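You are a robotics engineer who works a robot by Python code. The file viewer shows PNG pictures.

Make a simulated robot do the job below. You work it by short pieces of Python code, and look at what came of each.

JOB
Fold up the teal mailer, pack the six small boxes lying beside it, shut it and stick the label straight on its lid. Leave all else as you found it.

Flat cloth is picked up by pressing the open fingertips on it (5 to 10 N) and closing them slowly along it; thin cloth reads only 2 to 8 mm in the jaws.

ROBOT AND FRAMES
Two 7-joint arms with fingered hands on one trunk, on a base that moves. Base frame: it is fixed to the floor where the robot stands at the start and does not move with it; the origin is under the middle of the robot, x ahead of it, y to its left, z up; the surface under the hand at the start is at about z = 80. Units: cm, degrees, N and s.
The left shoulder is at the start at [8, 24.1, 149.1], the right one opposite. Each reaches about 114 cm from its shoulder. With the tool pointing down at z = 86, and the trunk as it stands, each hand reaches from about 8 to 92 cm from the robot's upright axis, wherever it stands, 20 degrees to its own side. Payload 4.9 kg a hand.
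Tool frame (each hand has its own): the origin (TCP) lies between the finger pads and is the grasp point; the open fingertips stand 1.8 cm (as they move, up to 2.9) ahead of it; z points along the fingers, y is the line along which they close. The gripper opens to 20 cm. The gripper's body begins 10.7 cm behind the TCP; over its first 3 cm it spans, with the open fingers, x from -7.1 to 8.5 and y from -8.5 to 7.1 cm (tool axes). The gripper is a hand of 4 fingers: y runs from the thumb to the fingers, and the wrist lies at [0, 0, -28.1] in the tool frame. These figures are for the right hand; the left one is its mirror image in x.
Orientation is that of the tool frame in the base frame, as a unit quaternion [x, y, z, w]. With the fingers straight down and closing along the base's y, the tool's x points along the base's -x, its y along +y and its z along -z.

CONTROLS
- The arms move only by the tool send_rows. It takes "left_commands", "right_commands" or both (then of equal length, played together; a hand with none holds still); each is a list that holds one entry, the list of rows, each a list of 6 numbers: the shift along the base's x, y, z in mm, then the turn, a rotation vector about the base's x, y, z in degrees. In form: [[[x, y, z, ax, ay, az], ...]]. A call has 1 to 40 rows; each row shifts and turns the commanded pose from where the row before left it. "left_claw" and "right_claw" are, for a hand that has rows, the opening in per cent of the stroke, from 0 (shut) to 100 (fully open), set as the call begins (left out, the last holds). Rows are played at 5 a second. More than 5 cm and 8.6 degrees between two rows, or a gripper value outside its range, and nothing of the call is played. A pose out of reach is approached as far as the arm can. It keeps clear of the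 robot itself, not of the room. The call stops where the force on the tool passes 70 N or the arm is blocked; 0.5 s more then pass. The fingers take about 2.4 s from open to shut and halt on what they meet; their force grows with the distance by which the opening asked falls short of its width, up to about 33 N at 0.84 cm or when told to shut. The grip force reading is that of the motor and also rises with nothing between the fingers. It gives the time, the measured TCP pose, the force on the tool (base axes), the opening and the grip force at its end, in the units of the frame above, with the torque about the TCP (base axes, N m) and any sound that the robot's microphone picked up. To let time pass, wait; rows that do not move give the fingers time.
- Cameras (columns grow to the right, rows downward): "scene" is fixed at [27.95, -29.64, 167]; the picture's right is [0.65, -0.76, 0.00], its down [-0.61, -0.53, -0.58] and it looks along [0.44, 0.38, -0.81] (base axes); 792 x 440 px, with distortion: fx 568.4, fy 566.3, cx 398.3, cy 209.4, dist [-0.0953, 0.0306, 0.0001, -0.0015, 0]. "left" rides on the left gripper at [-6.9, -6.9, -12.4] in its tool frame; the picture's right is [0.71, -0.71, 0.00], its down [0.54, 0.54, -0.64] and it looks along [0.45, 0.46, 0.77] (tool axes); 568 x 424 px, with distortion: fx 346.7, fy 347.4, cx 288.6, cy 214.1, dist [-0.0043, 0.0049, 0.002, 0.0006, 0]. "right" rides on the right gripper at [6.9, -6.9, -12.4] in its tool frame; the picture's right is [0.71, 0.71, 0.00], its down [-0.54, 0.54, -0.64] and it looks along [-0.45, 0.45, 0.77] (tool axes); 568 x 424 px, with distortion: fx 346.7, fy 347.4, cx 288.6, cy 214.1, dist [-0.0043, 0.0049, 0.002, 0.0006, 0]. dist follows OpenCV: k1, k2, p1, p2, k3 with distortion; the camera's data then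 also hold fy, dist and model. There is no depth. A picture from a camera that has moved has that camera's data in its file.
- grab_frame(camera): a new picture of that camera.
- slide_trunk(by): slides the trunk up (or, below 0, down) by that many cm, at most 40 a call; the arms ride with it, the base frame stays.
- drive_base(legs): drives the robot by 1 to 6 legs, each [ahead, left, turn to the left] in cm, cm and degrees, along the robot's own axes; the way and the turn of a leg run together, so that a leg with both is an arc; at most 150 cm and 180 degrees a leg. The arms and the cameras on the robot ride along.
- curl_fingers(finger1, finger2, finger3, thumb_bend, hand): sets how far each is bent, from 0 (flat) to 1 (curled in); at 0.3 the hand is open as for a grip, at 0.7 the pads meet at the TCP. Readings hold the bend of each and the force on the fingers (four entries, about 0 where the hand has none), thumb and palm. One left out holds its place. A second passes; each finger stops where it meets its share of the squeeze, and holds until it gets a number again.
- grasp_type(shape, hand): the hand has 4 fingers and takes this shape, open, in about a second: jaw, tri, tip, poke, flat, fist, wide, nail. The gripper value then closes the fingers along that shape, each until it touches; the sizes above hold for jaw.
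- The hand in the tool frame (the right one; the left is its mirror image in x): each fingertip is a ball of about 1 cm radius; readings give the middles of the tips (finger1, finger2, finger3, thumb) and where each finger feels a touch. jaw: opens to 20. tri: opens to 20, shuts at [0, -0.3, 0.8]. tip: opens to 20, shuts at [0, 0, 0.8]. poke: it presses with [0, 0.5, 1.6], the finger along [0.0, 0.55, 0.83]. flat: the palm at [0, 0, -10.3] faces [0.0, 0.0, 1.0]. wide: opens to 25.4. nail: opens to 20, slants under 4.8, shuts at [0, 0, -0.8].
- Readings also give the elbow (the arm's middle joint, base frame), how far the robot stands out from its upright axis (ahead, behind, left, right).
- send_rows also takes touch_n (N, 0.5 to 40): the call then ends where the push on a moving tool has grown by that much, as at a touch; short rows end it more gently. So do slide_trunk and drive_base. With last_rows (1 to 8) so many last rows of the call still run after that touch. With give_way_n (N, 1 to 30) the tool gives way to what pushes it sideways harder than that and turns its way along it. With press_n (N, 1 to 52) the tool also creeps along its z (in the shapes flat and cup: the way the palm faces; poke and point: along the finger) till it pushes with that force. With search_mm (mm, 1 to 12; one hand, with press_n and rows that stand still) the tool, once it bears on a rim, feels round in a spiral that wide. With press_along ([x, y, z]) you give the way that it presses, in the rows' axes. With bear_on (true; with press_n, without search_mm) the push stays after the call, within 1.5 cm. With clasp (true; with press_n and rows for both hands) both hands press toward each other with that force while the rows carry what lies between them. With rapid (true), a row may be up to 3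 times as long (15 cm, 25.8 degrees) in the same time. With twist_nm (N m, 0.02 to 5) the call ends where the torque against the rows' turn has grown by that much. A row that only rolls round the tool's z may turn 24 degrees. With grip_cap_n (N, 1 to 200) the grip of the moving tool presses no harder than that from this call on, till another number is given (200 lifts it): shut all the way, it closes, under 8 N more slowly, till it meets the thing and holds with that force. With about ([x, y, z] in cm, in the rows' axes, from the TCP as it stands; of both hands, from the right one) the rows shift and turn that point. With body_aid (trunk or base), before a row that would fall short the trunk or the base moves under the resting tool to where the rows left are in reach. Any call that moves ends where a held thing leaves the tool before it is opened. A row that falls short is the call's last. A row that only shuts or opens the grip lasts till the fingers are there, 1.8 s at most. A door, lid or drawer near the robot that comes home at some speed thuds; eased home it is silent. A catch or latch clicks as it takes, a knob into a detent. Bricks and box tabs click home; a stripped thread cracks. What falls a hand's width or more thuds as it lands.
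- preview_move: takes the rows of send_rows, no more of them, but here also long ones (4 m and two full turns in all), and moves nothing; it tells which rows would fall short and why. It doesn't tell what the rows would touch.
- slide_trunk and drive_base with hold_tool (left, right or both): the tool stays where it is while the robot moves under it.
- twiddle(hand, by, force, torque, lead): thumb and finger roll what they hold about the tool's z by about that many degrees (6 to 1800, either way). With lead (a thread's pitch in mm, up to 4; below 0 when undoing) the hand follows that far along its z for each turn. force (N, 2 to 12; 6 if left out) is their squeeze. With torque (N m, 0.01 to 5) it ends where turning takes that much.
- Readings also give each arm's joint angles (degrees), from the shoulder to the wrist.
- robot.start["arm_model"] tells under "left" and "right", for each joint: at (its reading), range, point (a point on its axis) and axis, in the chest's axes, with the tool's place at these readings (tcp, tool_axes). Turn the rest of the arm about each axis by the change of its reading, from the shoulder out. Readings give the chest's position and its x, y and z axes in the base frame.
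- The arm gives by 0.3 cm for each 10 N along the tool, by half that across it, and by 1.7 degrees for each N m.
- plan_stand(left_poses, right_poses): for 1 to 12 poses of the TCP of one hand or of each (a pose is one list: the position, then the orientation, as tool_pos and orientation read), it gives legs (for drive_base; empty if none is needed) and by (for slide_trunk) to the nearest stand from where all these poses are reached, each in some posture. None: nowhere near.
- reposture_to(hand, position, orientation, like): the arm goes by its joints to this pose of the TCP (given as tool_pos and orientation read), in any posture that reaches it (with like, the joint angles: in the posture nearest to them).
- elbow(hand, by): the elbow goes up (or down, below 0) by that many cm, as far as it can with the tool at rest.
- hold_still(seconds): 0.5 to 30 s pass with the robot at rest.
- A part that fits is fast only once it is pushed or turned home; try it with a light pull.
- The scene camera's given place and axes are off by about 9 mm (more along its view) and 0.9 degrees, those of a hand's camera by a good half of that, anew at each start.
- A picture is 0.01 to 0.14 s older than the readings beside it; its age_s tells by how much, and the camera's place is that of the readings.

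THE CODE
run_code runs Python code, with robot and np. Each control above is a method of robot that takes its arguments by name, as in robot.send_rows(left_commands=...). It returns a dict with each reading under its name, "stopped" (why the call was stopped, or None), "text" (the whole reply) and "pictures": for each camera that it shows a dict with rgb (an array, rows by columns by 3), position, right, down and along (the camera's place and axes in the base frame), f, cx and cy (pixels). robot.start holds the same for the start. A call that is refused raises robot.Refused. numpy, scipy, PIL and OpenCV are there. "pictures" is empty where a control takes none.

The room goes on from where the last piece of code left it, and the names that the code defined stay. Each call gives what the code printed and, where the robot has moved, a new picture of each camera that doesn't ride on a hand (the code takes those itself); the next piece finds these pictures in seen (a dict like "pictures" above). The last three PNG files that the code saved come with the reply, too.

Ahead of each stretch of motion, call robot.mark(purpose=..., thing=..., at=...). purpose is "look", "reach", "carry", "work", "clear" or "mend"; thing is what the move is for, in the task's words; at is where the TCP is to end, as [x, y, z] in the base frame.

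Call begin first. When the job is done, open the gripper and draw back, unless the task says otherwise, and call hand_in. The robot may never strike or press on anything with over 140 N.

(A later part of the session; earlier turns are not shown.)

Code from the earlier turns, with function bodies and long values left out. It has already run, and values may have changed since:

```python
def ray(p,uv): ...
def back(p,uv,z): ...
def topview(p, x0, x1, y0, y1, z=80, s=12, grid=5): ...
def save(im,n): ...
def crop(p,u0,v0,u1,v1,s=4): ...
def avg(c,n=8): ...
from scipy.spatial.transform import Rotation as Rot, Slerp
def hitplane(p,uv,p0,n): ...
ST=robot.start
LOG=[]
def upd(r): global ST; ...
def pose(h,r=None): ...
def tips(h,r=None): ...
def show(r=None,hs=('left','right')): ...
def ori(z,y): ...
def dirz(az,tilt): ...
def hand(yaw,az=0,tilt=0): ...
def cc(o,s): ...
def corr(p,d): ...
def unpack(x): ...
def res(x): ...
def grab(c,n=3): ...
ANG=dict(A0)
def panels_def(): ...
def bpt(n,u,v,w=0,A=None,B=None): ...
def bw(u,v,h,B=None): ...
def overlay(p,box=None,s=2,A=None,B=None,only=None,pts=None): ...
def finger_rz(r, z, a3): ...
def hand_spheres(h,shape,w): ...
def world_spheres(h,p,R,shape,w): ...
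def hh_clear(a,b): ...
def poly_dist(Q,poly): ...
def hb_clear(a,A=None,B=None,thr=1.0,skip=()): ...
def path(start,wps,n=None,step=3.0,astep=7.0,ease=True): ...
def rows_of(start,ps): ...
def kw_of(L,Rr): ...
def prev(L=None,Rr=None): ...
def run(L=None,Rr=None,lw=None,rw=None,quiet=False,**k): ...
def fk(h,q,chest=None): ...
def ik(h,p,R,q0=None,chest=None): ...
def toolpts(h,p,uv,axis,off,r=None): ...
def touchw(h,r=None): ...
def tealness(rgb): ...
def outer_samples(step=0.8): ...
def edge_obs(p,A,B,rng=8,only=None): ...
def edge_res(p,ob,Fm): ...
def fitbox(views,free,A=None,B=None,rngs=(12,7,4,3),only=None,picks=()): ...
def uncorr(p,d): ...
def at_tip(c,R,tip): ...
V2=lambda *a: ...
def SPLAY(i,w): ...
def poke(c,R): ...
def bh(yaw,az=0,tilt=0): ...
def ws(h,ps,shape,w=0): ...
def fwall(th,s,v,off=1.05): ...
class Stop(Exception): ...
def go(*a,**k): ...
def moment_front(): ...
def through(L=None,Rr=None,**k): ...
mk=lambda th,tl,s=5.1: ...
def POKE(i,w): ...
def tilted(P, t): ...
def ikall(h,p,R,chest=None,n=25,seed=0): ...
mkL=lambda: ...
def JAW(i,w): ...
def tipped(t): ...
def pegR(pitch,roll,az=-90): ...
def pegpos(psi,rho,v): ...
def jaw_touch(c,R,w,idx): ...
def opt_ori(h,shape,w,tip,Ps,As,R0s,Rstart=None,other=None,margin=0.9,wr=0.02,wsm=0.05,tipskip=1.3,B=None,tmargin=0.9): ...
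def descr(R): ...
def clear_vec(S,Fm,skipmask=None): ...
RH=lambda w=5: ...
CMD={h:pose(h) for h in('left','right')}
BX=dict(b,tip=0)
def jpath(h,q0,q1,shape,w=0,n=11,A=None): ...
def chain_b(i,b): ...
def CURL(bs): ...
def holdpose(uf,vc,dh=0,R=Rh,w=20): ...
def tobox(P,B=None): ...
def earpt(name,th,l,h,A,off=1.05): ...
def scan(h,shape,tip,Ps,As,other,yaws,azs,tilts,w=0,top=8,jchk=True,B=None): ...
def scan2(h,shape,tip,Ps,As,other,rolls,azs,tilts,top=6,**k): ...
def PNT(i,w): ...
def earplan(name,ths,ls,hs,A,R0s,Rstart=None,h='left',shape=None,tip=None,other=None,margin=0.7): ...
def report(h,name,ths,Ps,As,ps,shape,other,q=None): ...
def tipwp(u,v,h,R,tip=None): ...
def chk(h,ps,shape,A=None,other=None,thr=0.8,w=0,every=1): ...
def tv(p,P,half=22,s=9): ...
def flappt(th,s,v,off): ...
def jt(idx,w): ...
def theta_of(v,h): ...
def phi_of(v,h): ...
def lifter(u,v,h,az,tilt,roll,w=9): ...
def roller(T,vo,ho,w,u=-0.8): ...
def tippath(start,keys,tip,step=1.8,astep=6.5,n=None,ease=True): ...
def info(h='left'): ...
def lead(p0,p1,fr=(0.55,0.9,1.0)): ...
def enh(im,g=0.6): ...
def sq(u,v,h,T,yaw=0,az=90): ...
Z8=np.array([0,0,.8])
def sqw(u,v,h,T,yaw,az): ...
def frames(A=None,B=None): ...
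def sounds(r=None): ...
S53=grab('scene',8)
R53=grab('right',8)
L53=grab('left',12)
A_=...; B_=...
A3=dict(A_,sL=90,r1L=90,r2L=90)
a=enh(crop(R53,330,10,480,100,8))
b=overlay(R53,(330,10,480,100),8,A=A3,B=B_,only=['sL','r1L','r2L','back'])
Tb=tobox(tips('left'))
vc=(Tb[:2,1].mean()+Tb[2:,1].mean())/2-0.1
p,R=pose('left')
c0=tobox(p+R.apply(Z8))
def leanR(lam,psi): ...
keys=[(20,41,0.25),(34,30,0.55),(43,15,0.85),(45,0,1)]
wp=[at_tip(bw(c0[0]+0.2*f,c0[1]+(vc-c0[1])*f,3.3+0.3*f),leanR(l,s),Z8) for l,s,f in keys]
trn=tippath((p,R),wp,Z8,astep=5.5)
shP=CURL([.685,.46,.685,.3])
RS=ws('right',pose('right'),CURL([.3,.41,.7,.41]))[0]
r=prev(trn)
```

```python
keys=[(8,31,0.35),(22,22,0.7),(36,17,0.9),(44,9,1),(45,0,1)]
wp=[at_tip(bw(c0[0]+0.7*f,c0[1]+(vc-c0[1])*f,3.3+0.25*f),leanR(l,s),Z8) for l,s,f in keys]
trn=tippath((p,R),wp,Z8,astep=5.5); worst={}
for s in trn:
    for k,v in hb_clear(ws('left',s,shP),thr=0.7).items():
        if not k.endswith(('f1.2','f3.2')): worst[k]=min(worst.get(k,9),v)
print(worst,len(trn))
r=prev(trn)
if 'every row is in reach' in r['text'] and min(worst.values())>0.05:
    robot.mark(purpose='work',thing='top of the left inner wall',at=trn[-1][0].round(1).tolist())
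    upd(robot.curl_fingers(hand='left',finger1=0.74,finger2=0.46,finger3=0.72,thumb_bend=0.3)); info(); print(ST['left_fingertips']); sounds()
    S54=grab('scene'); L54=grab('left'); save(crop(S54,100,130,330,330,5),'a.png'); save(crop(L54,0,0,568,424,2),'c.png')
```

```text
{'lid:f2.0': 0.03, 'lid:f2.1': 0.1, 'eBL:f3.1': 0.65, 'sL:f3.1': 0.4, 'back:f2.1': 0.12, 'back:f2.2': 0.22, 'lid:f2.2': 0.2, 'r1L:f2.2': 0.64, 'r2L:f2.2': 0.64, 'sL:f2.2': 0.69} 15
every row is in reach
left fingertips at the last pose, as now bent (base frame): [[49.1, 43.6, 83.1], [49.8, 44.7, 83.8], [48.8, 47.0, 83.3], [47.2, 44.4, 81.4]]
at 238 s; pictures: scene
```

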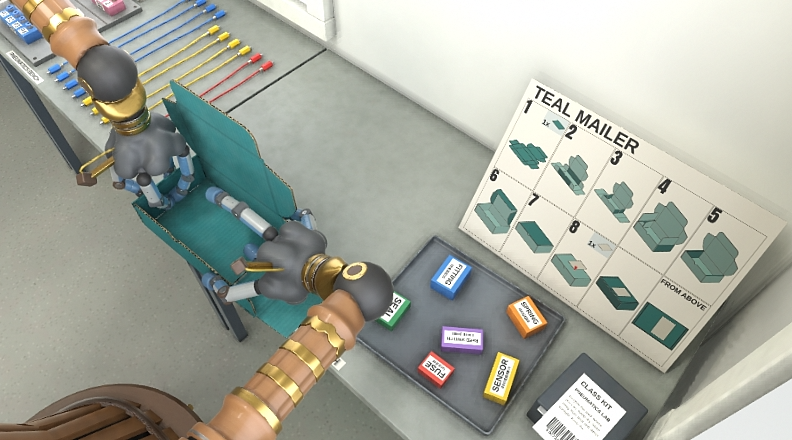

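```python
keys=[(12,35,0.1),(25,25,0.45),(37,17,0.85),(44,9,1),(45,0,1)]
wp=[at_tip(bw(c0[0]+0.7*f,c0[1]+(vc-c0[1])*g,3.3+0.25*f),leanR(l,s),Z8) for (l,s,f),g in zip(keys,(.3,.6,.85,1,1))]
trn=tippath((p,R),wp,Z8,astep=5.5); worst={}
for s in trn:
    for k,v in hb_clear(ws('left',s,shP),thr=0.7).items():
        if not k.endswith(('f1.2','f3.2')): worst[k]=min(worst.get(k,9),v)
print(worst,len(trn))
r=prev(trn)
if 'every row is in reach' in r['text'] and min(worst.values())>0.2:
    robot.mark(purpose='work',thing='top of the left inner wall',at=trn[-1][0].round(1).tolist())
    upd(robot.curl_fingers(hand='left',finger1=0.74,finger2=0.46,finger3=0.72,thumb_bend=0.3)); info(); print(ST['left_fingertips']); sounds()
    S54=grab('scene'); L54=grab('left'); save(crop(S54,100,130,330,330,5),'a.png'); save(crop(L54,0,0,568,424,2),'c.png')
```

```text
{'lid:f2.0': 0.6, 'eBL:f3.1': 0.62, 'sL:f3.1': 0.37, 'r1L:f2.2': 0.63, 'r2L:f2.2': 0.63, 'sL:f2.2': 0.69} 15
every row is in reach
left fingertips at the last pose, as now bent (base frame): [[49.1, 43.6, 83.1], [49.8, 44.7, 83.7], [48.8, 47.0, 83.3], [47.2, 44.4, 81.4]]
239.7 stop None w 7.0 F [0.3, -3.5, 3.5] ff [9.8, 0.0, 6.2, 0.1, 0.0, 0.0] tips [[-1.46, 9.89, 2.99], [0.8, 8.7, 2.75], [0.43, 12.37, 2.76], [-7.1, 16.39, 2.15]] | other [-0.6, 3.7, 1.4] [0.1, 6.6, 0.1, 0.0, 7.2, 0.1]
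[[-0.77, 0.23, 0.43], [-0.03, 2.67, 0.72], [2.33, -0.16, 0.58], [-0.04, -8.36, 1.05]]
at 240 s; pictures: scene, a.png, c.png
```

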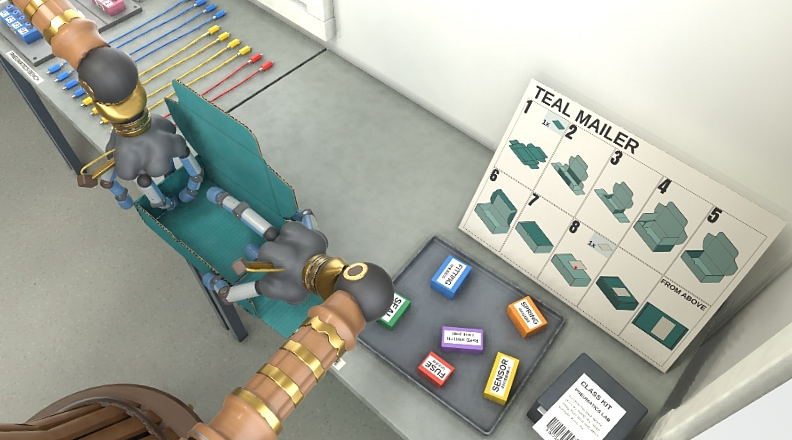

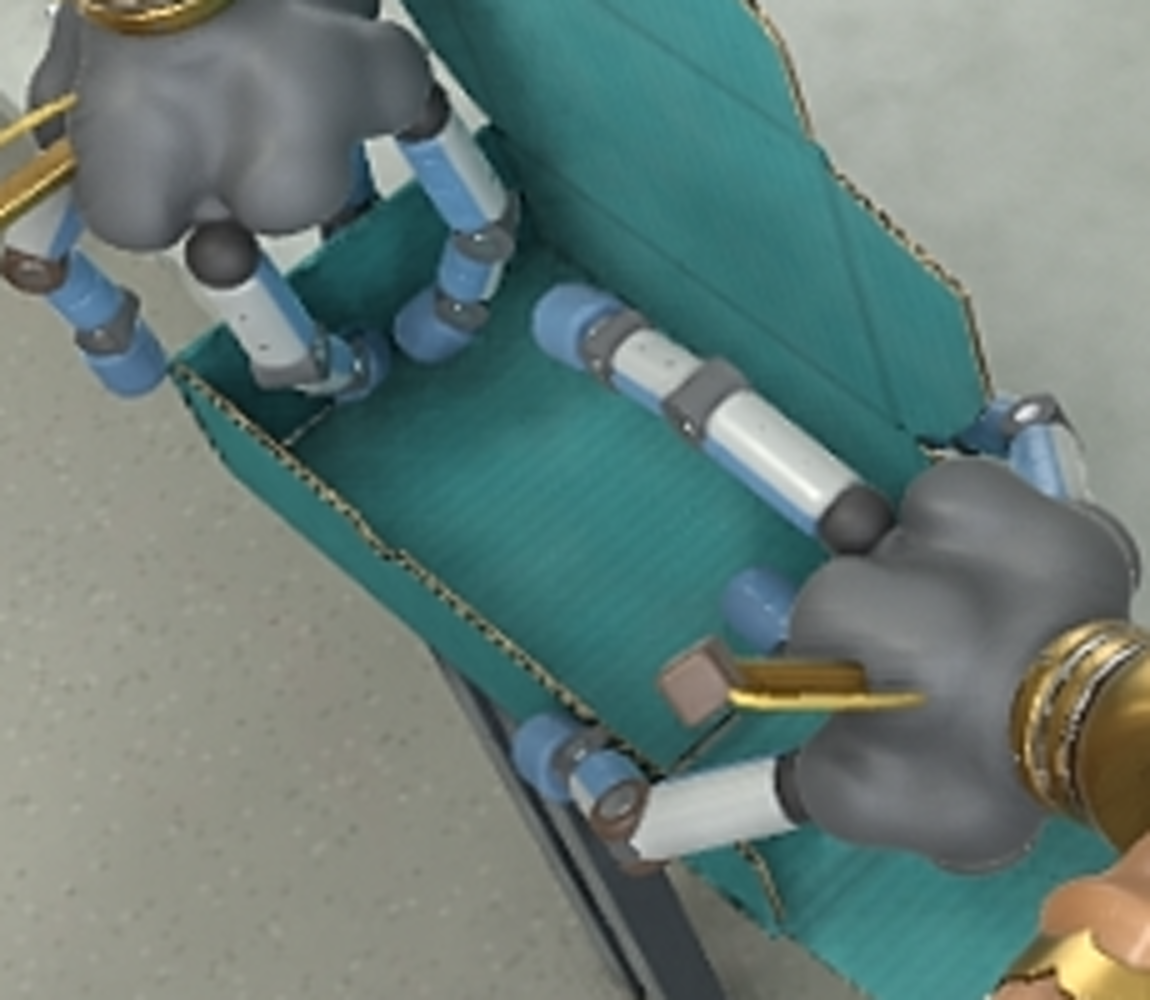

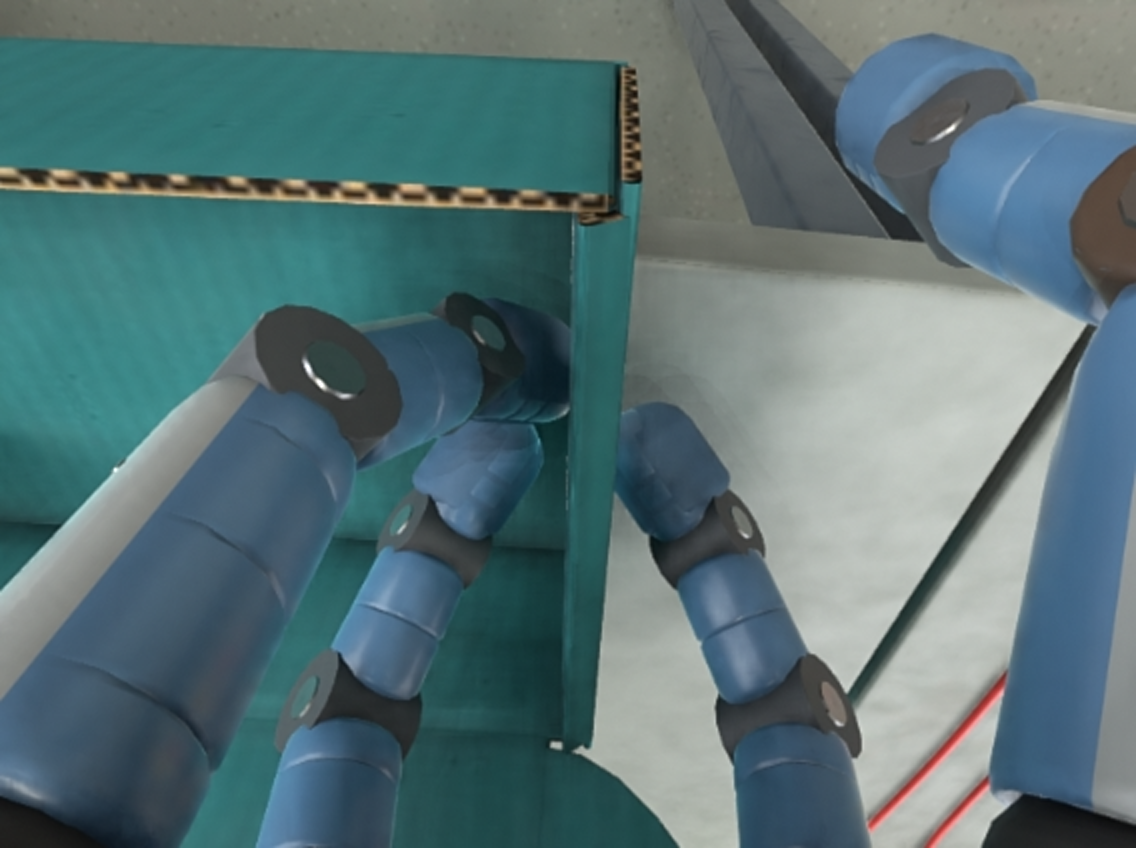

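```python
p,R=pose('left'); c0=tobox(p+R.apply(Z8)); Tb=tobox(tips('left')); vc=(Tb[0,1]+Tb[2,1])/2; print(c0,vc)
shP=CURL([.685,.425,.685,.3])
keys=[(12,35,0.1),(25,24,0.45),(36,16,0.85),(43,9,1),(44,0,1)]
wp=[at_tip(bw(c0[0]+0.75*f,c0[1]+(vc-c0[1])*g,c0[2]+0.25*f),leanR(l,s),Z8) for (l,s,f),g in zip(keys,(.3,.6,.85,1,1))]
CMD['left']=(p,R); trn=tippath((p,R),wp,Z8,astep=5.5); worst={}
for s in trn:
    for k,v in hb_clear(ws('left',s,shP),thr=0.7).items():
        if not k.endswith(('f1.2','f3.2')): worst[k]=min(worst.get(k,9),v)
print(worst,len(trn),tobox(trn[-1][0]+trn[-1][1].apply([0,7.9,.8])))
if min(worst.values())>-0.05:
    upd(robot.curl_fingers(hand='left',finger2=0.425)); print(ST['left_fingertips'])
    r=run(trn,grip_cap_n=14,quiet=True); info(); print(ST['left_fingertips']); sounds()
    S55=grab('scene'); L55=grab('left'); R55=grab('right'); save(crop(S55,100,100,330,330,5),'a.png'); save(crop(R55,300,0,500,110,6),'b.png'); save(overlay(L55,only=['sL','r1L','r2L','front'],pts=tips('left')),'c.png')
```

```text
[-1.09 10.59  2.6 ] 11.130330560839926
{'lid:f2.0': 0.58, 'lid:f2.1': 0.39, 'eBL:f3.1': 0.63, 'sL:f3.1': 0.38, 'back:f2.1': 0.46, 'back:f2.2': 0.38, 'lid:f2.2': 0.38, 'front:f1.0': 0.56, 'r1L:f2.2': 0.47, 'r2L:f2.2': 0.47, 'sL:f2.2': 0.53} 15 [ 5.35 11.13  8.34]
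[[-0.82, 0.08, 0.54], [-0.05, 4.82, 1.06], [2.24, -0.18, 0.73], [-0.07, -9.84, 0.98]]
244.2 stop None w 9.61 F [-2.7, -4.1, 2.6] ff [5.5, 0.1, 1.8, 0.0, 0.0, 0.1] tips [[-0.36, 10.04, 2.87], [5.44, 11.07, 8.33], [0.2, 12.57, 3.0], [-8.28, 11.21, -4.93]] | other [0.4, 4.7, 0.1] [0.0, 7.1, 0.1, 0.0, 6.4, 0.0]
[[-1.12, 0.0, 0.74], [-0.04, 7.96, 0.81], [1.41, 0.48, 1.03], [-0.02, -11.12, 0.89]]
at 244 s; pictures: scene, a.png, b.png, c.png
```

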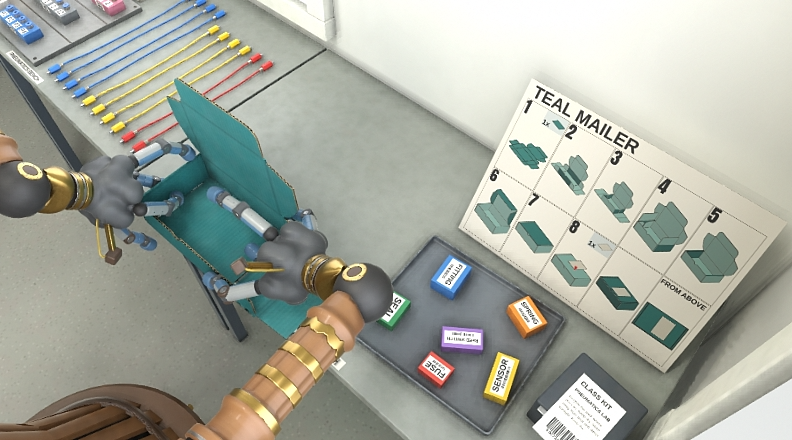

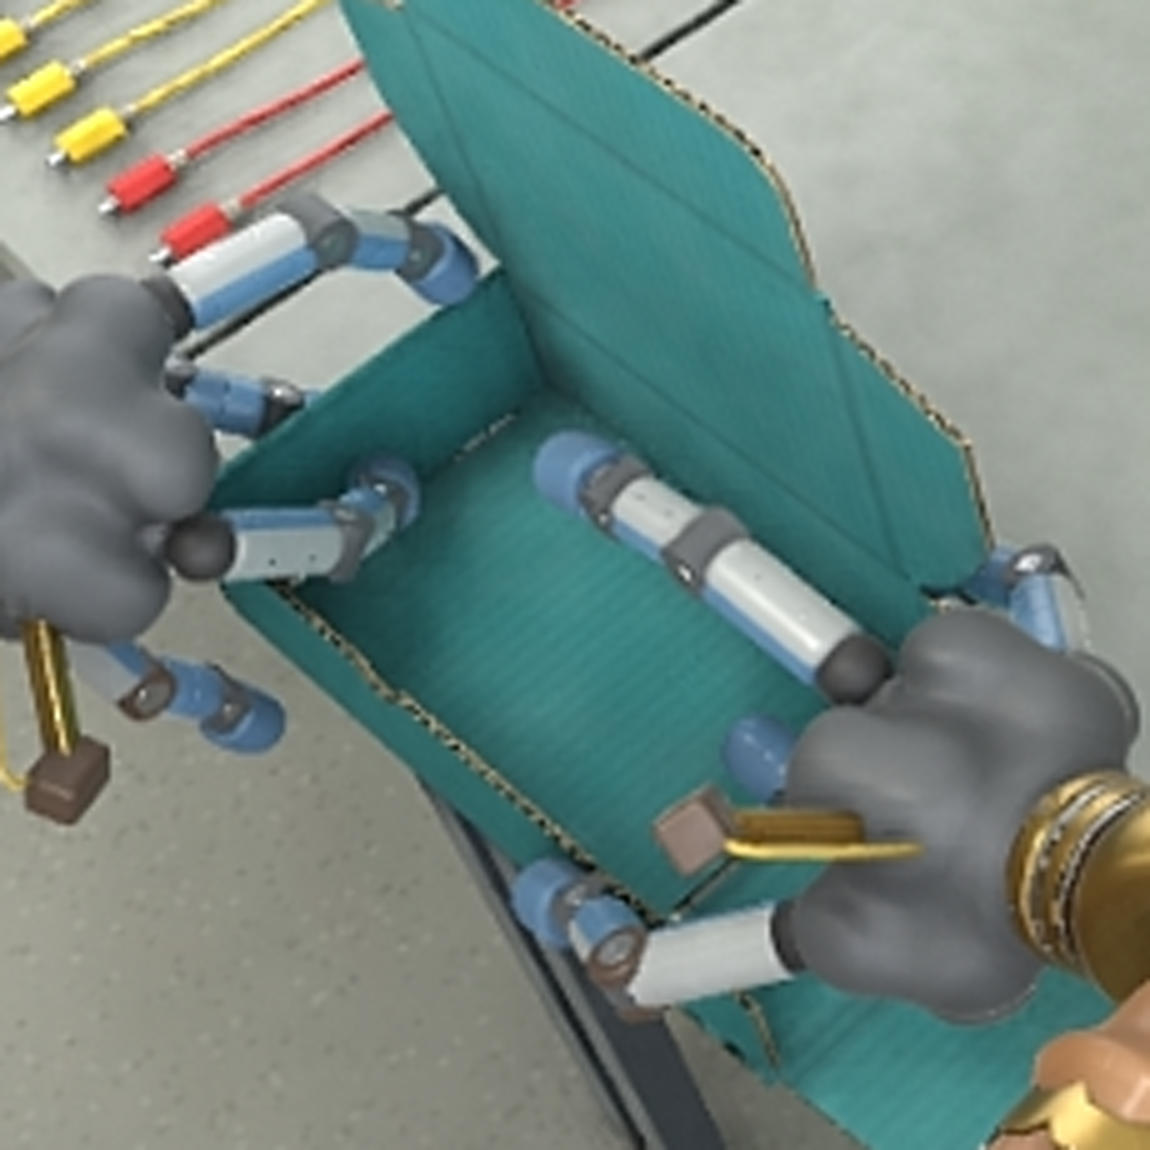

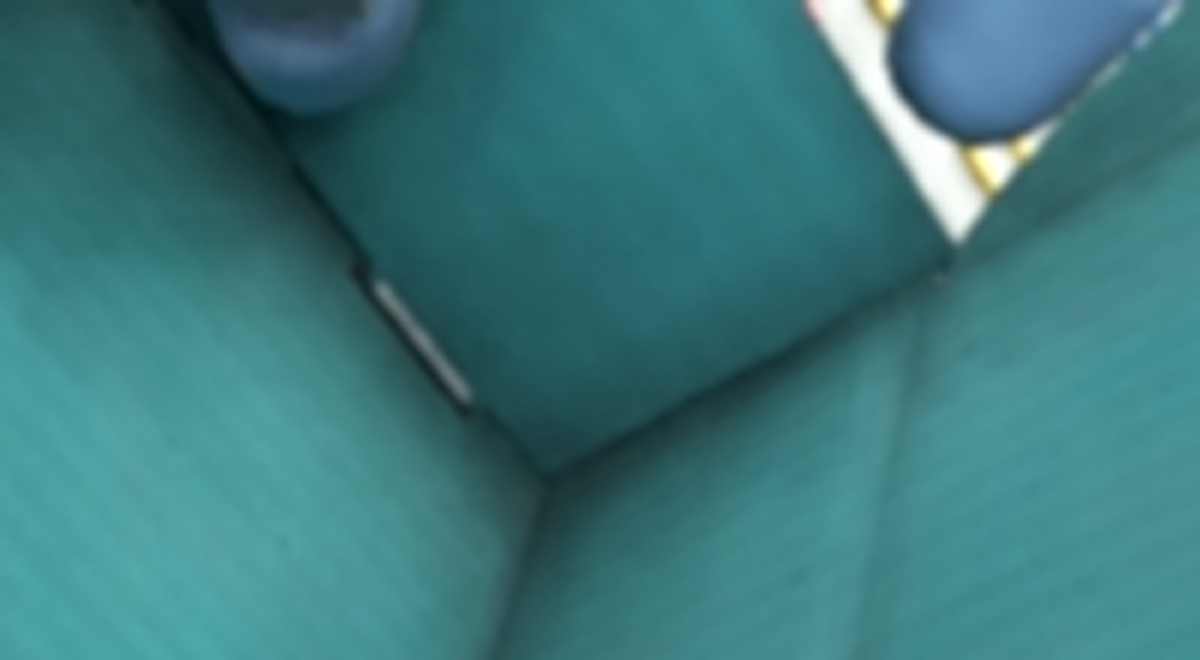

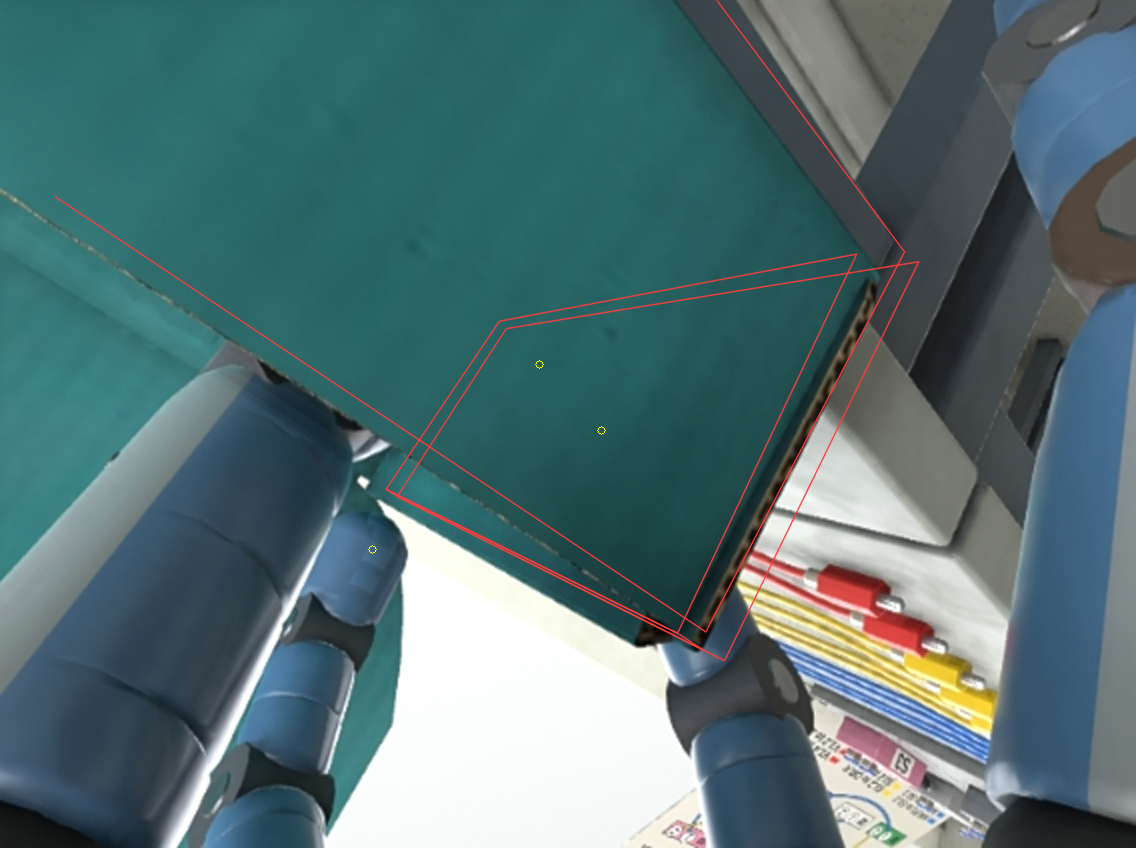

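```python
robot.mark(purpose='work',thing='top of the left inner wall',at=(pose('left')[0]-[0,0,0.7]).round(1).tolist())
r=run([CMD['left']]*8,press_n=22,press_along=[0,0,-1],quiet=True); info(); print(ST['left_fingertips'],touchw('left')); sounds(); print([k for k in r if k not in robot.start])
S56=grab('scene',8); L56=grab('left',8); R56=grab('right',8); save(crop(S56,100,100,330,330,5),'a.png'); save(crop(R56,300,0,500,110,6),'b.png'); save(crop(L56,140,200,400,350,5),'c.png')
```

```text
245.8 stop stopped in row 6 (right hand): the held thing left the tool; the commanded pose is now the measured one w 9.81 F [1.9, 1.8, 2.4] ff [3.1, 2.7, 3.8, 0.0, 0.1, 0.1] tips [[-0.01, 10.25, 2.2], [5.71, 11.39, 7.6], [0.74, 12.74, 2.33], [-7.96, 11.24, -5.98]] | other [-3.5, -2.2, 0.4] [0.1, 6.0, 0.0, 0.0, 10.0, 0.0]
[[-1.04, 0.28, 0.71], [0.08, 8.15, 0.92], [1.45, 0.91, 1.14], [-0.02, -11.12, 0.89]] [[49.73, 44.12, 82.27], [55.46, 44.38, 87.03], [50.45, 45.03, 82.33], None]
['left_mean force', 'left_touch', 'right_mean force', 'right_touch', "left joints allow a turn about the tool's z of", 'stopped in row 6 (right hand)']
at 246 s; pictures: scene, a.png, b.png, c.png
```

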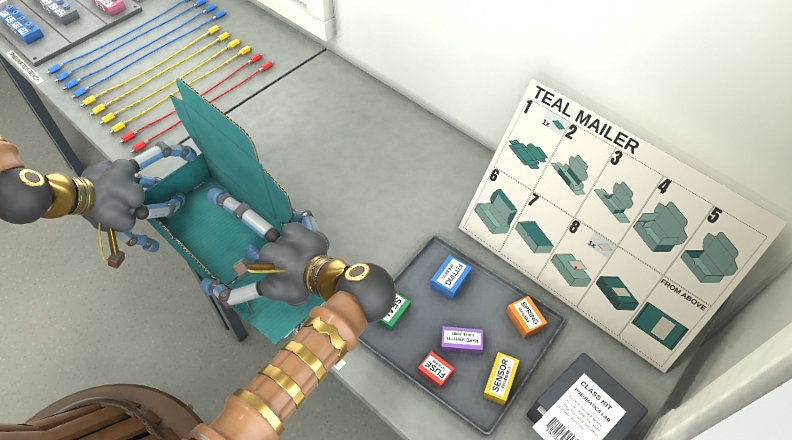

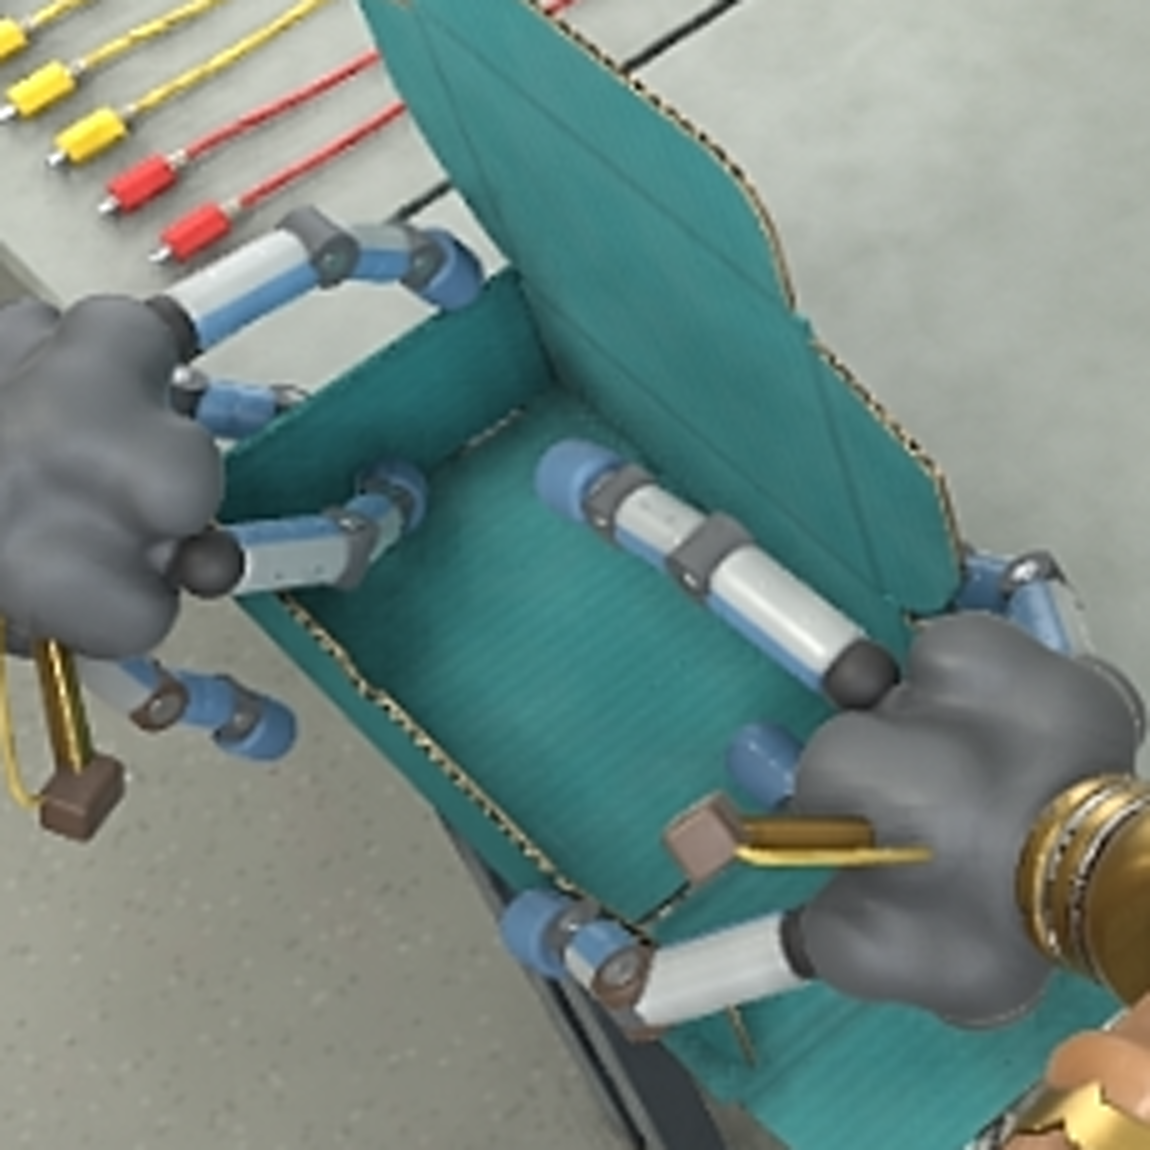

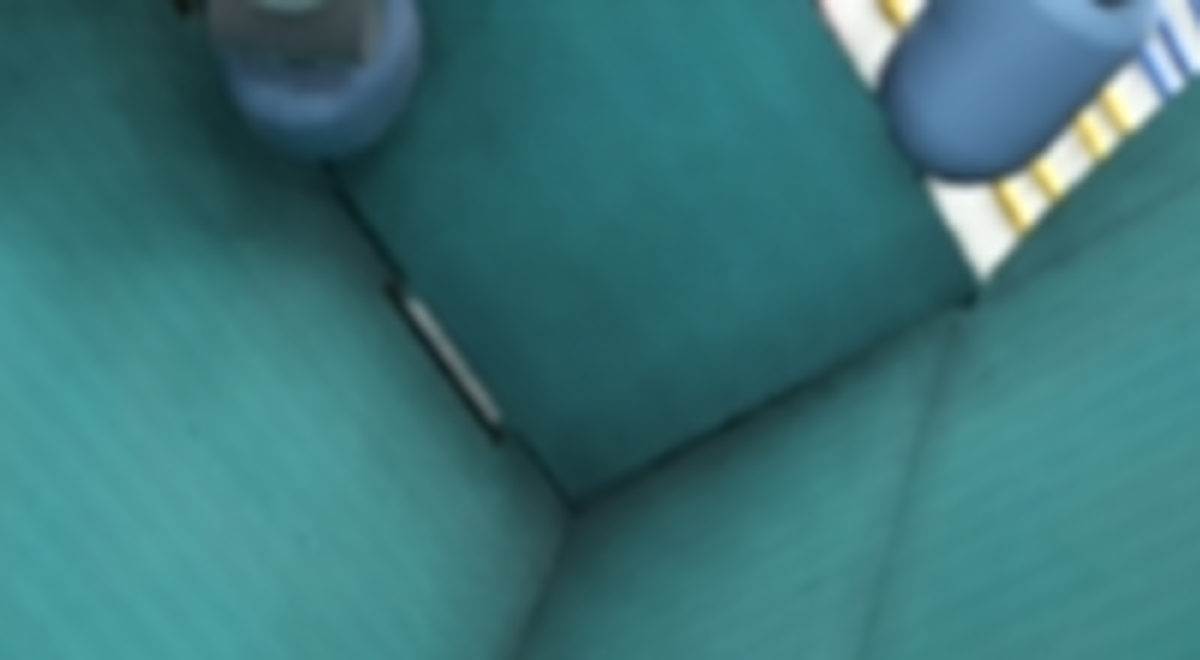

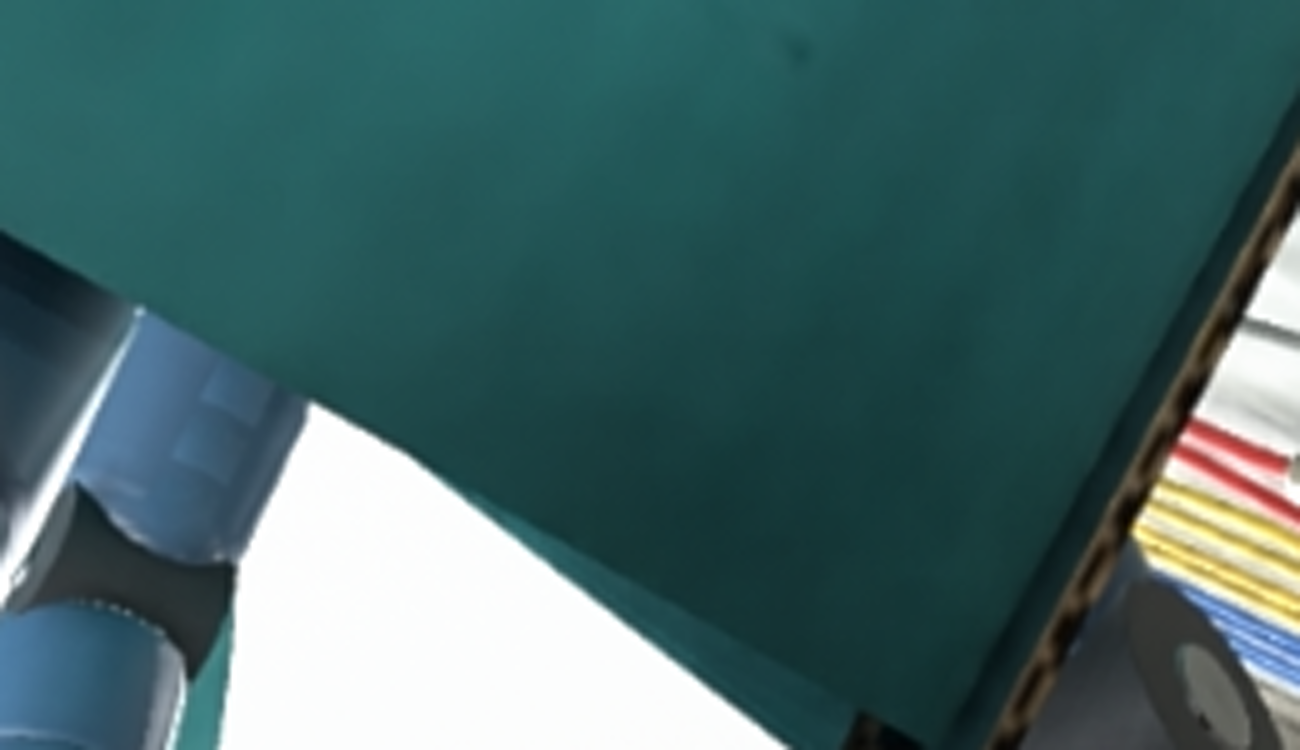

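```python
print(ST['left_mean force'],ST['right_mean force'],[ (r['clock'],l) for r in LOG for l in r['text'].split('\n') if 'click' in l.lower() or 'sound' in l.lower()])
A_,B_=fitbox([S56,R56,L56],['x','y','yaw','back','front','roll','tip'],A=ANG,B=dict(BX,yaw=0.5,x=50.2,tip=0.01),rngs=(16,12,8,5,4,3))
save(overlay(S56,(80,60,360,360),4,A=A_,B=B_),'a.png'); save(overlay(R56,A=A_,B=B_),'b.png'); save(overlay(L56,A=A_,B=B_,only=['sL','r1L','r2L','front']),'c.png')
print(tobox(tips('left'),B_).round(2),tobox(tips('right'),B_).round(2))
```

```text
[-1.73, -2.44, 6.45] [0.9, 2.64, 0.58] []
{'x': (50.43, 0.06), 'y': (33.54, 0.03), 'yaw': (-1.67, 0.16), 'back': (91.63, 0.26), 'front': (105.64, 1.51), 'roll': (-1.52, 0.17), 'tip': (-0.9, 0.21)} [84, 23, 7] med 0.52
[[-0.82  9.72  2.2 ]
 [ 4.78 11.33  7.6 ]
 [-0.29 12.27  2.33]
 [-8.83 10.05 -5.98]] [[  0.53  -5.47  14.71]
 [  8.75  -9.34   4.75]
 [  1.17 -10.77   3.94]
 [ -7.51 -11.37   4.97]]
at 246 s; pictures: a.png, b.png, c.png
```

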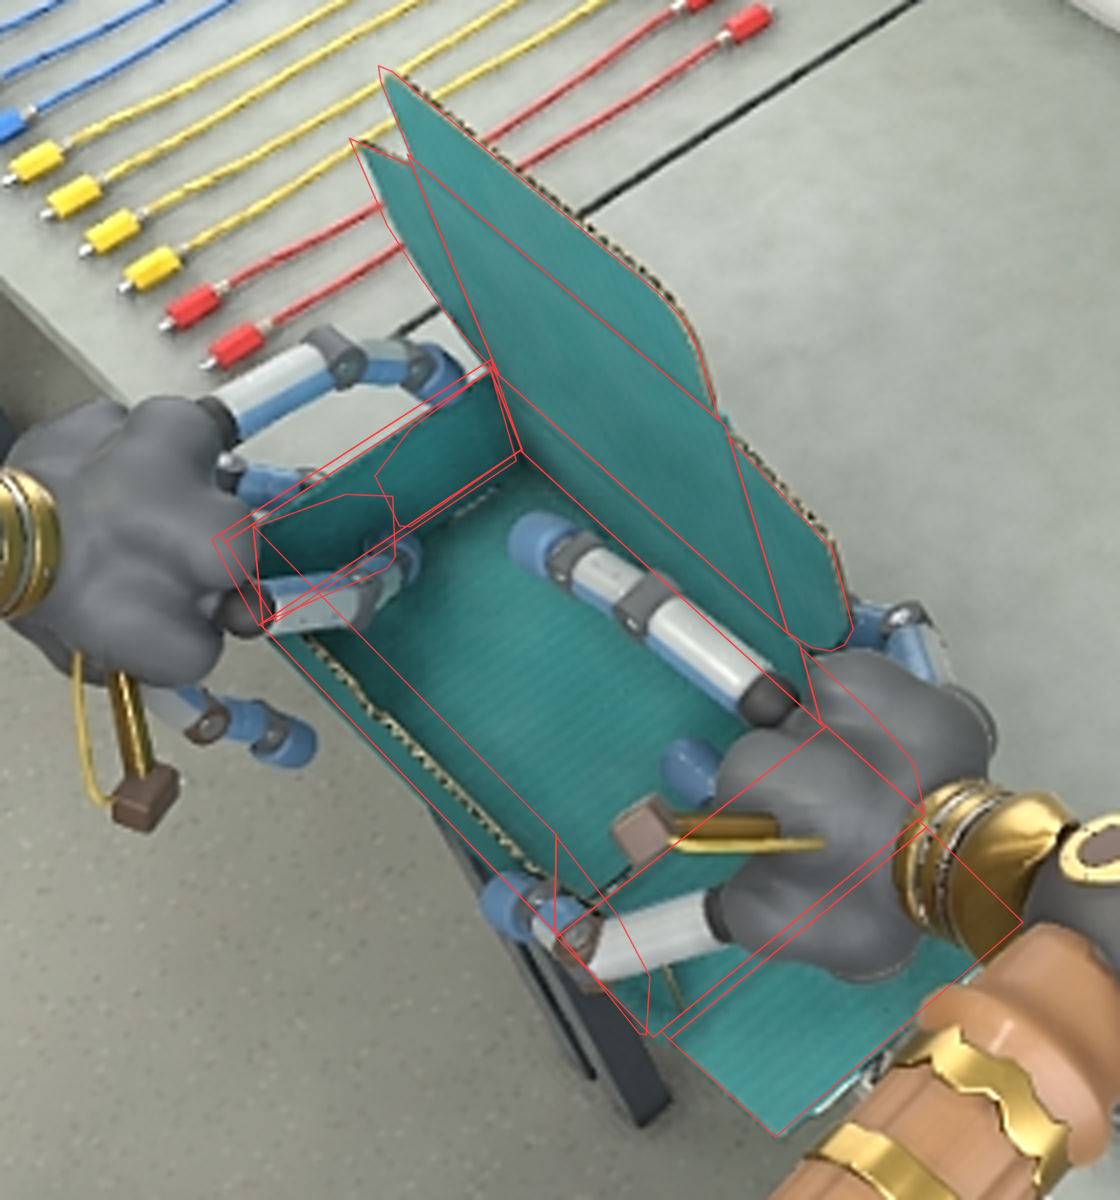

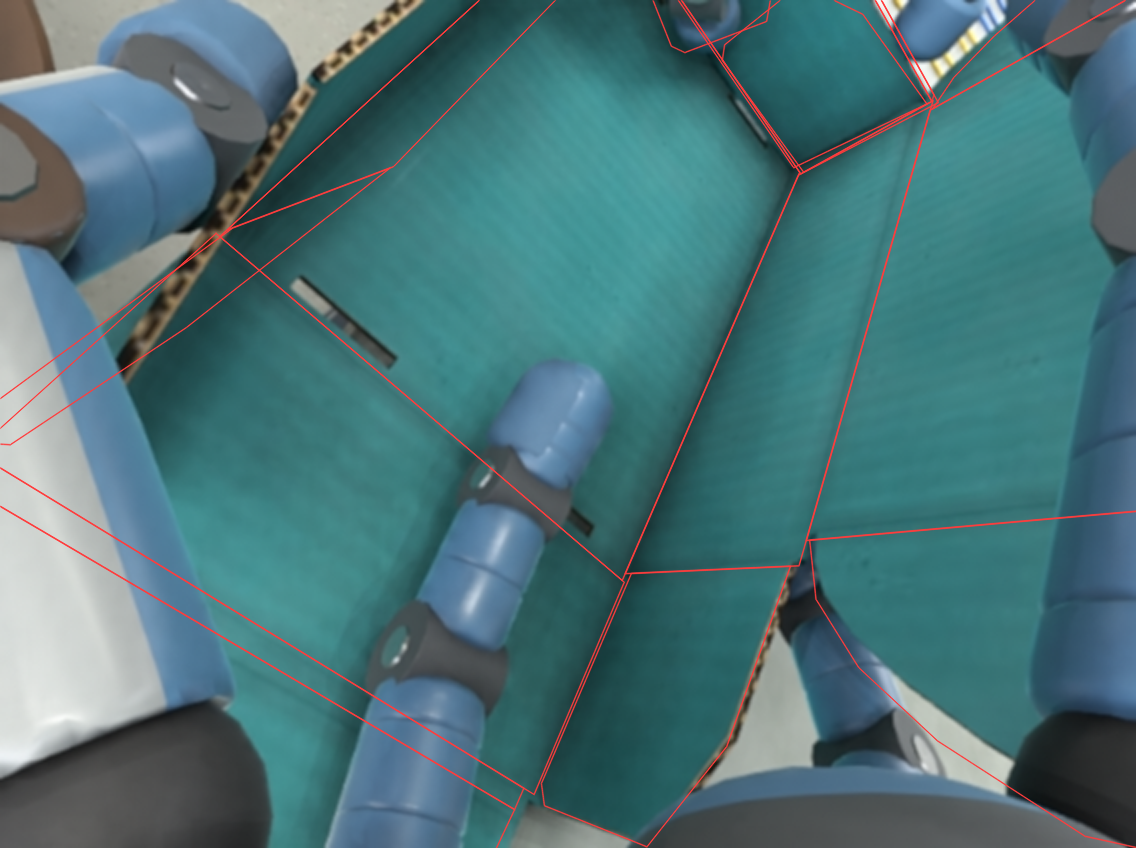

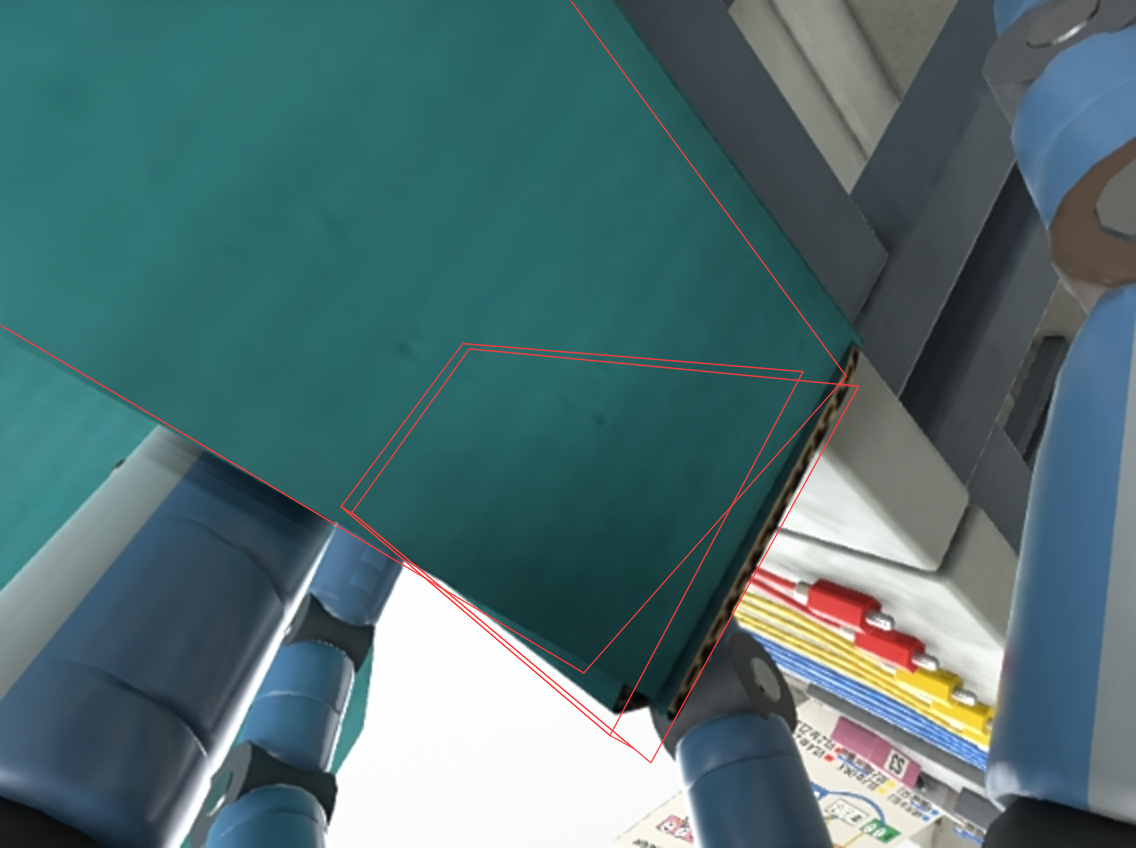

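```python
CMD['left']=pose('left')
pl,Rl=CMD['left']
r=run([(pl+[0,-0.1,-0.25],Rl)]+[(pl+[0,-0.15,-0.45],Rl)]*7,press_n=24,press_along=[0,0,-1],quiet=True); info(); print(ST['left_mean force'],ST['left_fingertips'],touchw('left')); sounds(); print([k for k in r if k not in robot.start])
S57=grab('scene',8); L57=grab('left',8); R57=grab('right',8); save(crop(S57,100,100,330,330,5),'a.png'); save(crop(R57,300,0,500,110,6),'b.png'); save(crop(L57,140,200,420,424,4),'c.png')
```

```text
247.1 stop stopped in row 5 (right hand): the held thing left the tool; the commanded pose is now the measured one w 9.97 F [1.2, 1.7, 5.1] ff [4.9, 3.7, 3.0, 0.0, 0.0, 0.0] tips [[0.2, 10.23, 1.73], [5.95, 11.28, 7.59], [1.31, 12.58, 2.03], [-7.71, 10.95, -6.54]] | other [-3.2, -2.4, 1.6] [0.0, 5.2, 0.1, 0.1, 8.8, 0.0]
[-0.88, 4.64, 18.92] [[-0.98, 0.31, 0.78], [-0.1, 8.53, 0.8], [1.35, 1.35, 1.36], [-0.02, -11.12, 0.89]] [[43.94, 38.57, 86.51], [55.73, 44.17, 87.01], [51.0, 45.04, 82.13], None]
['left_mean force', 'left_touch', 'right_mean force', 'right_touch', "left joints allow a turn about the tool's z of", 'stopped in row 5 (right hand)']
at 247 s; pictures: scene, a.png, b.png, c.png
```

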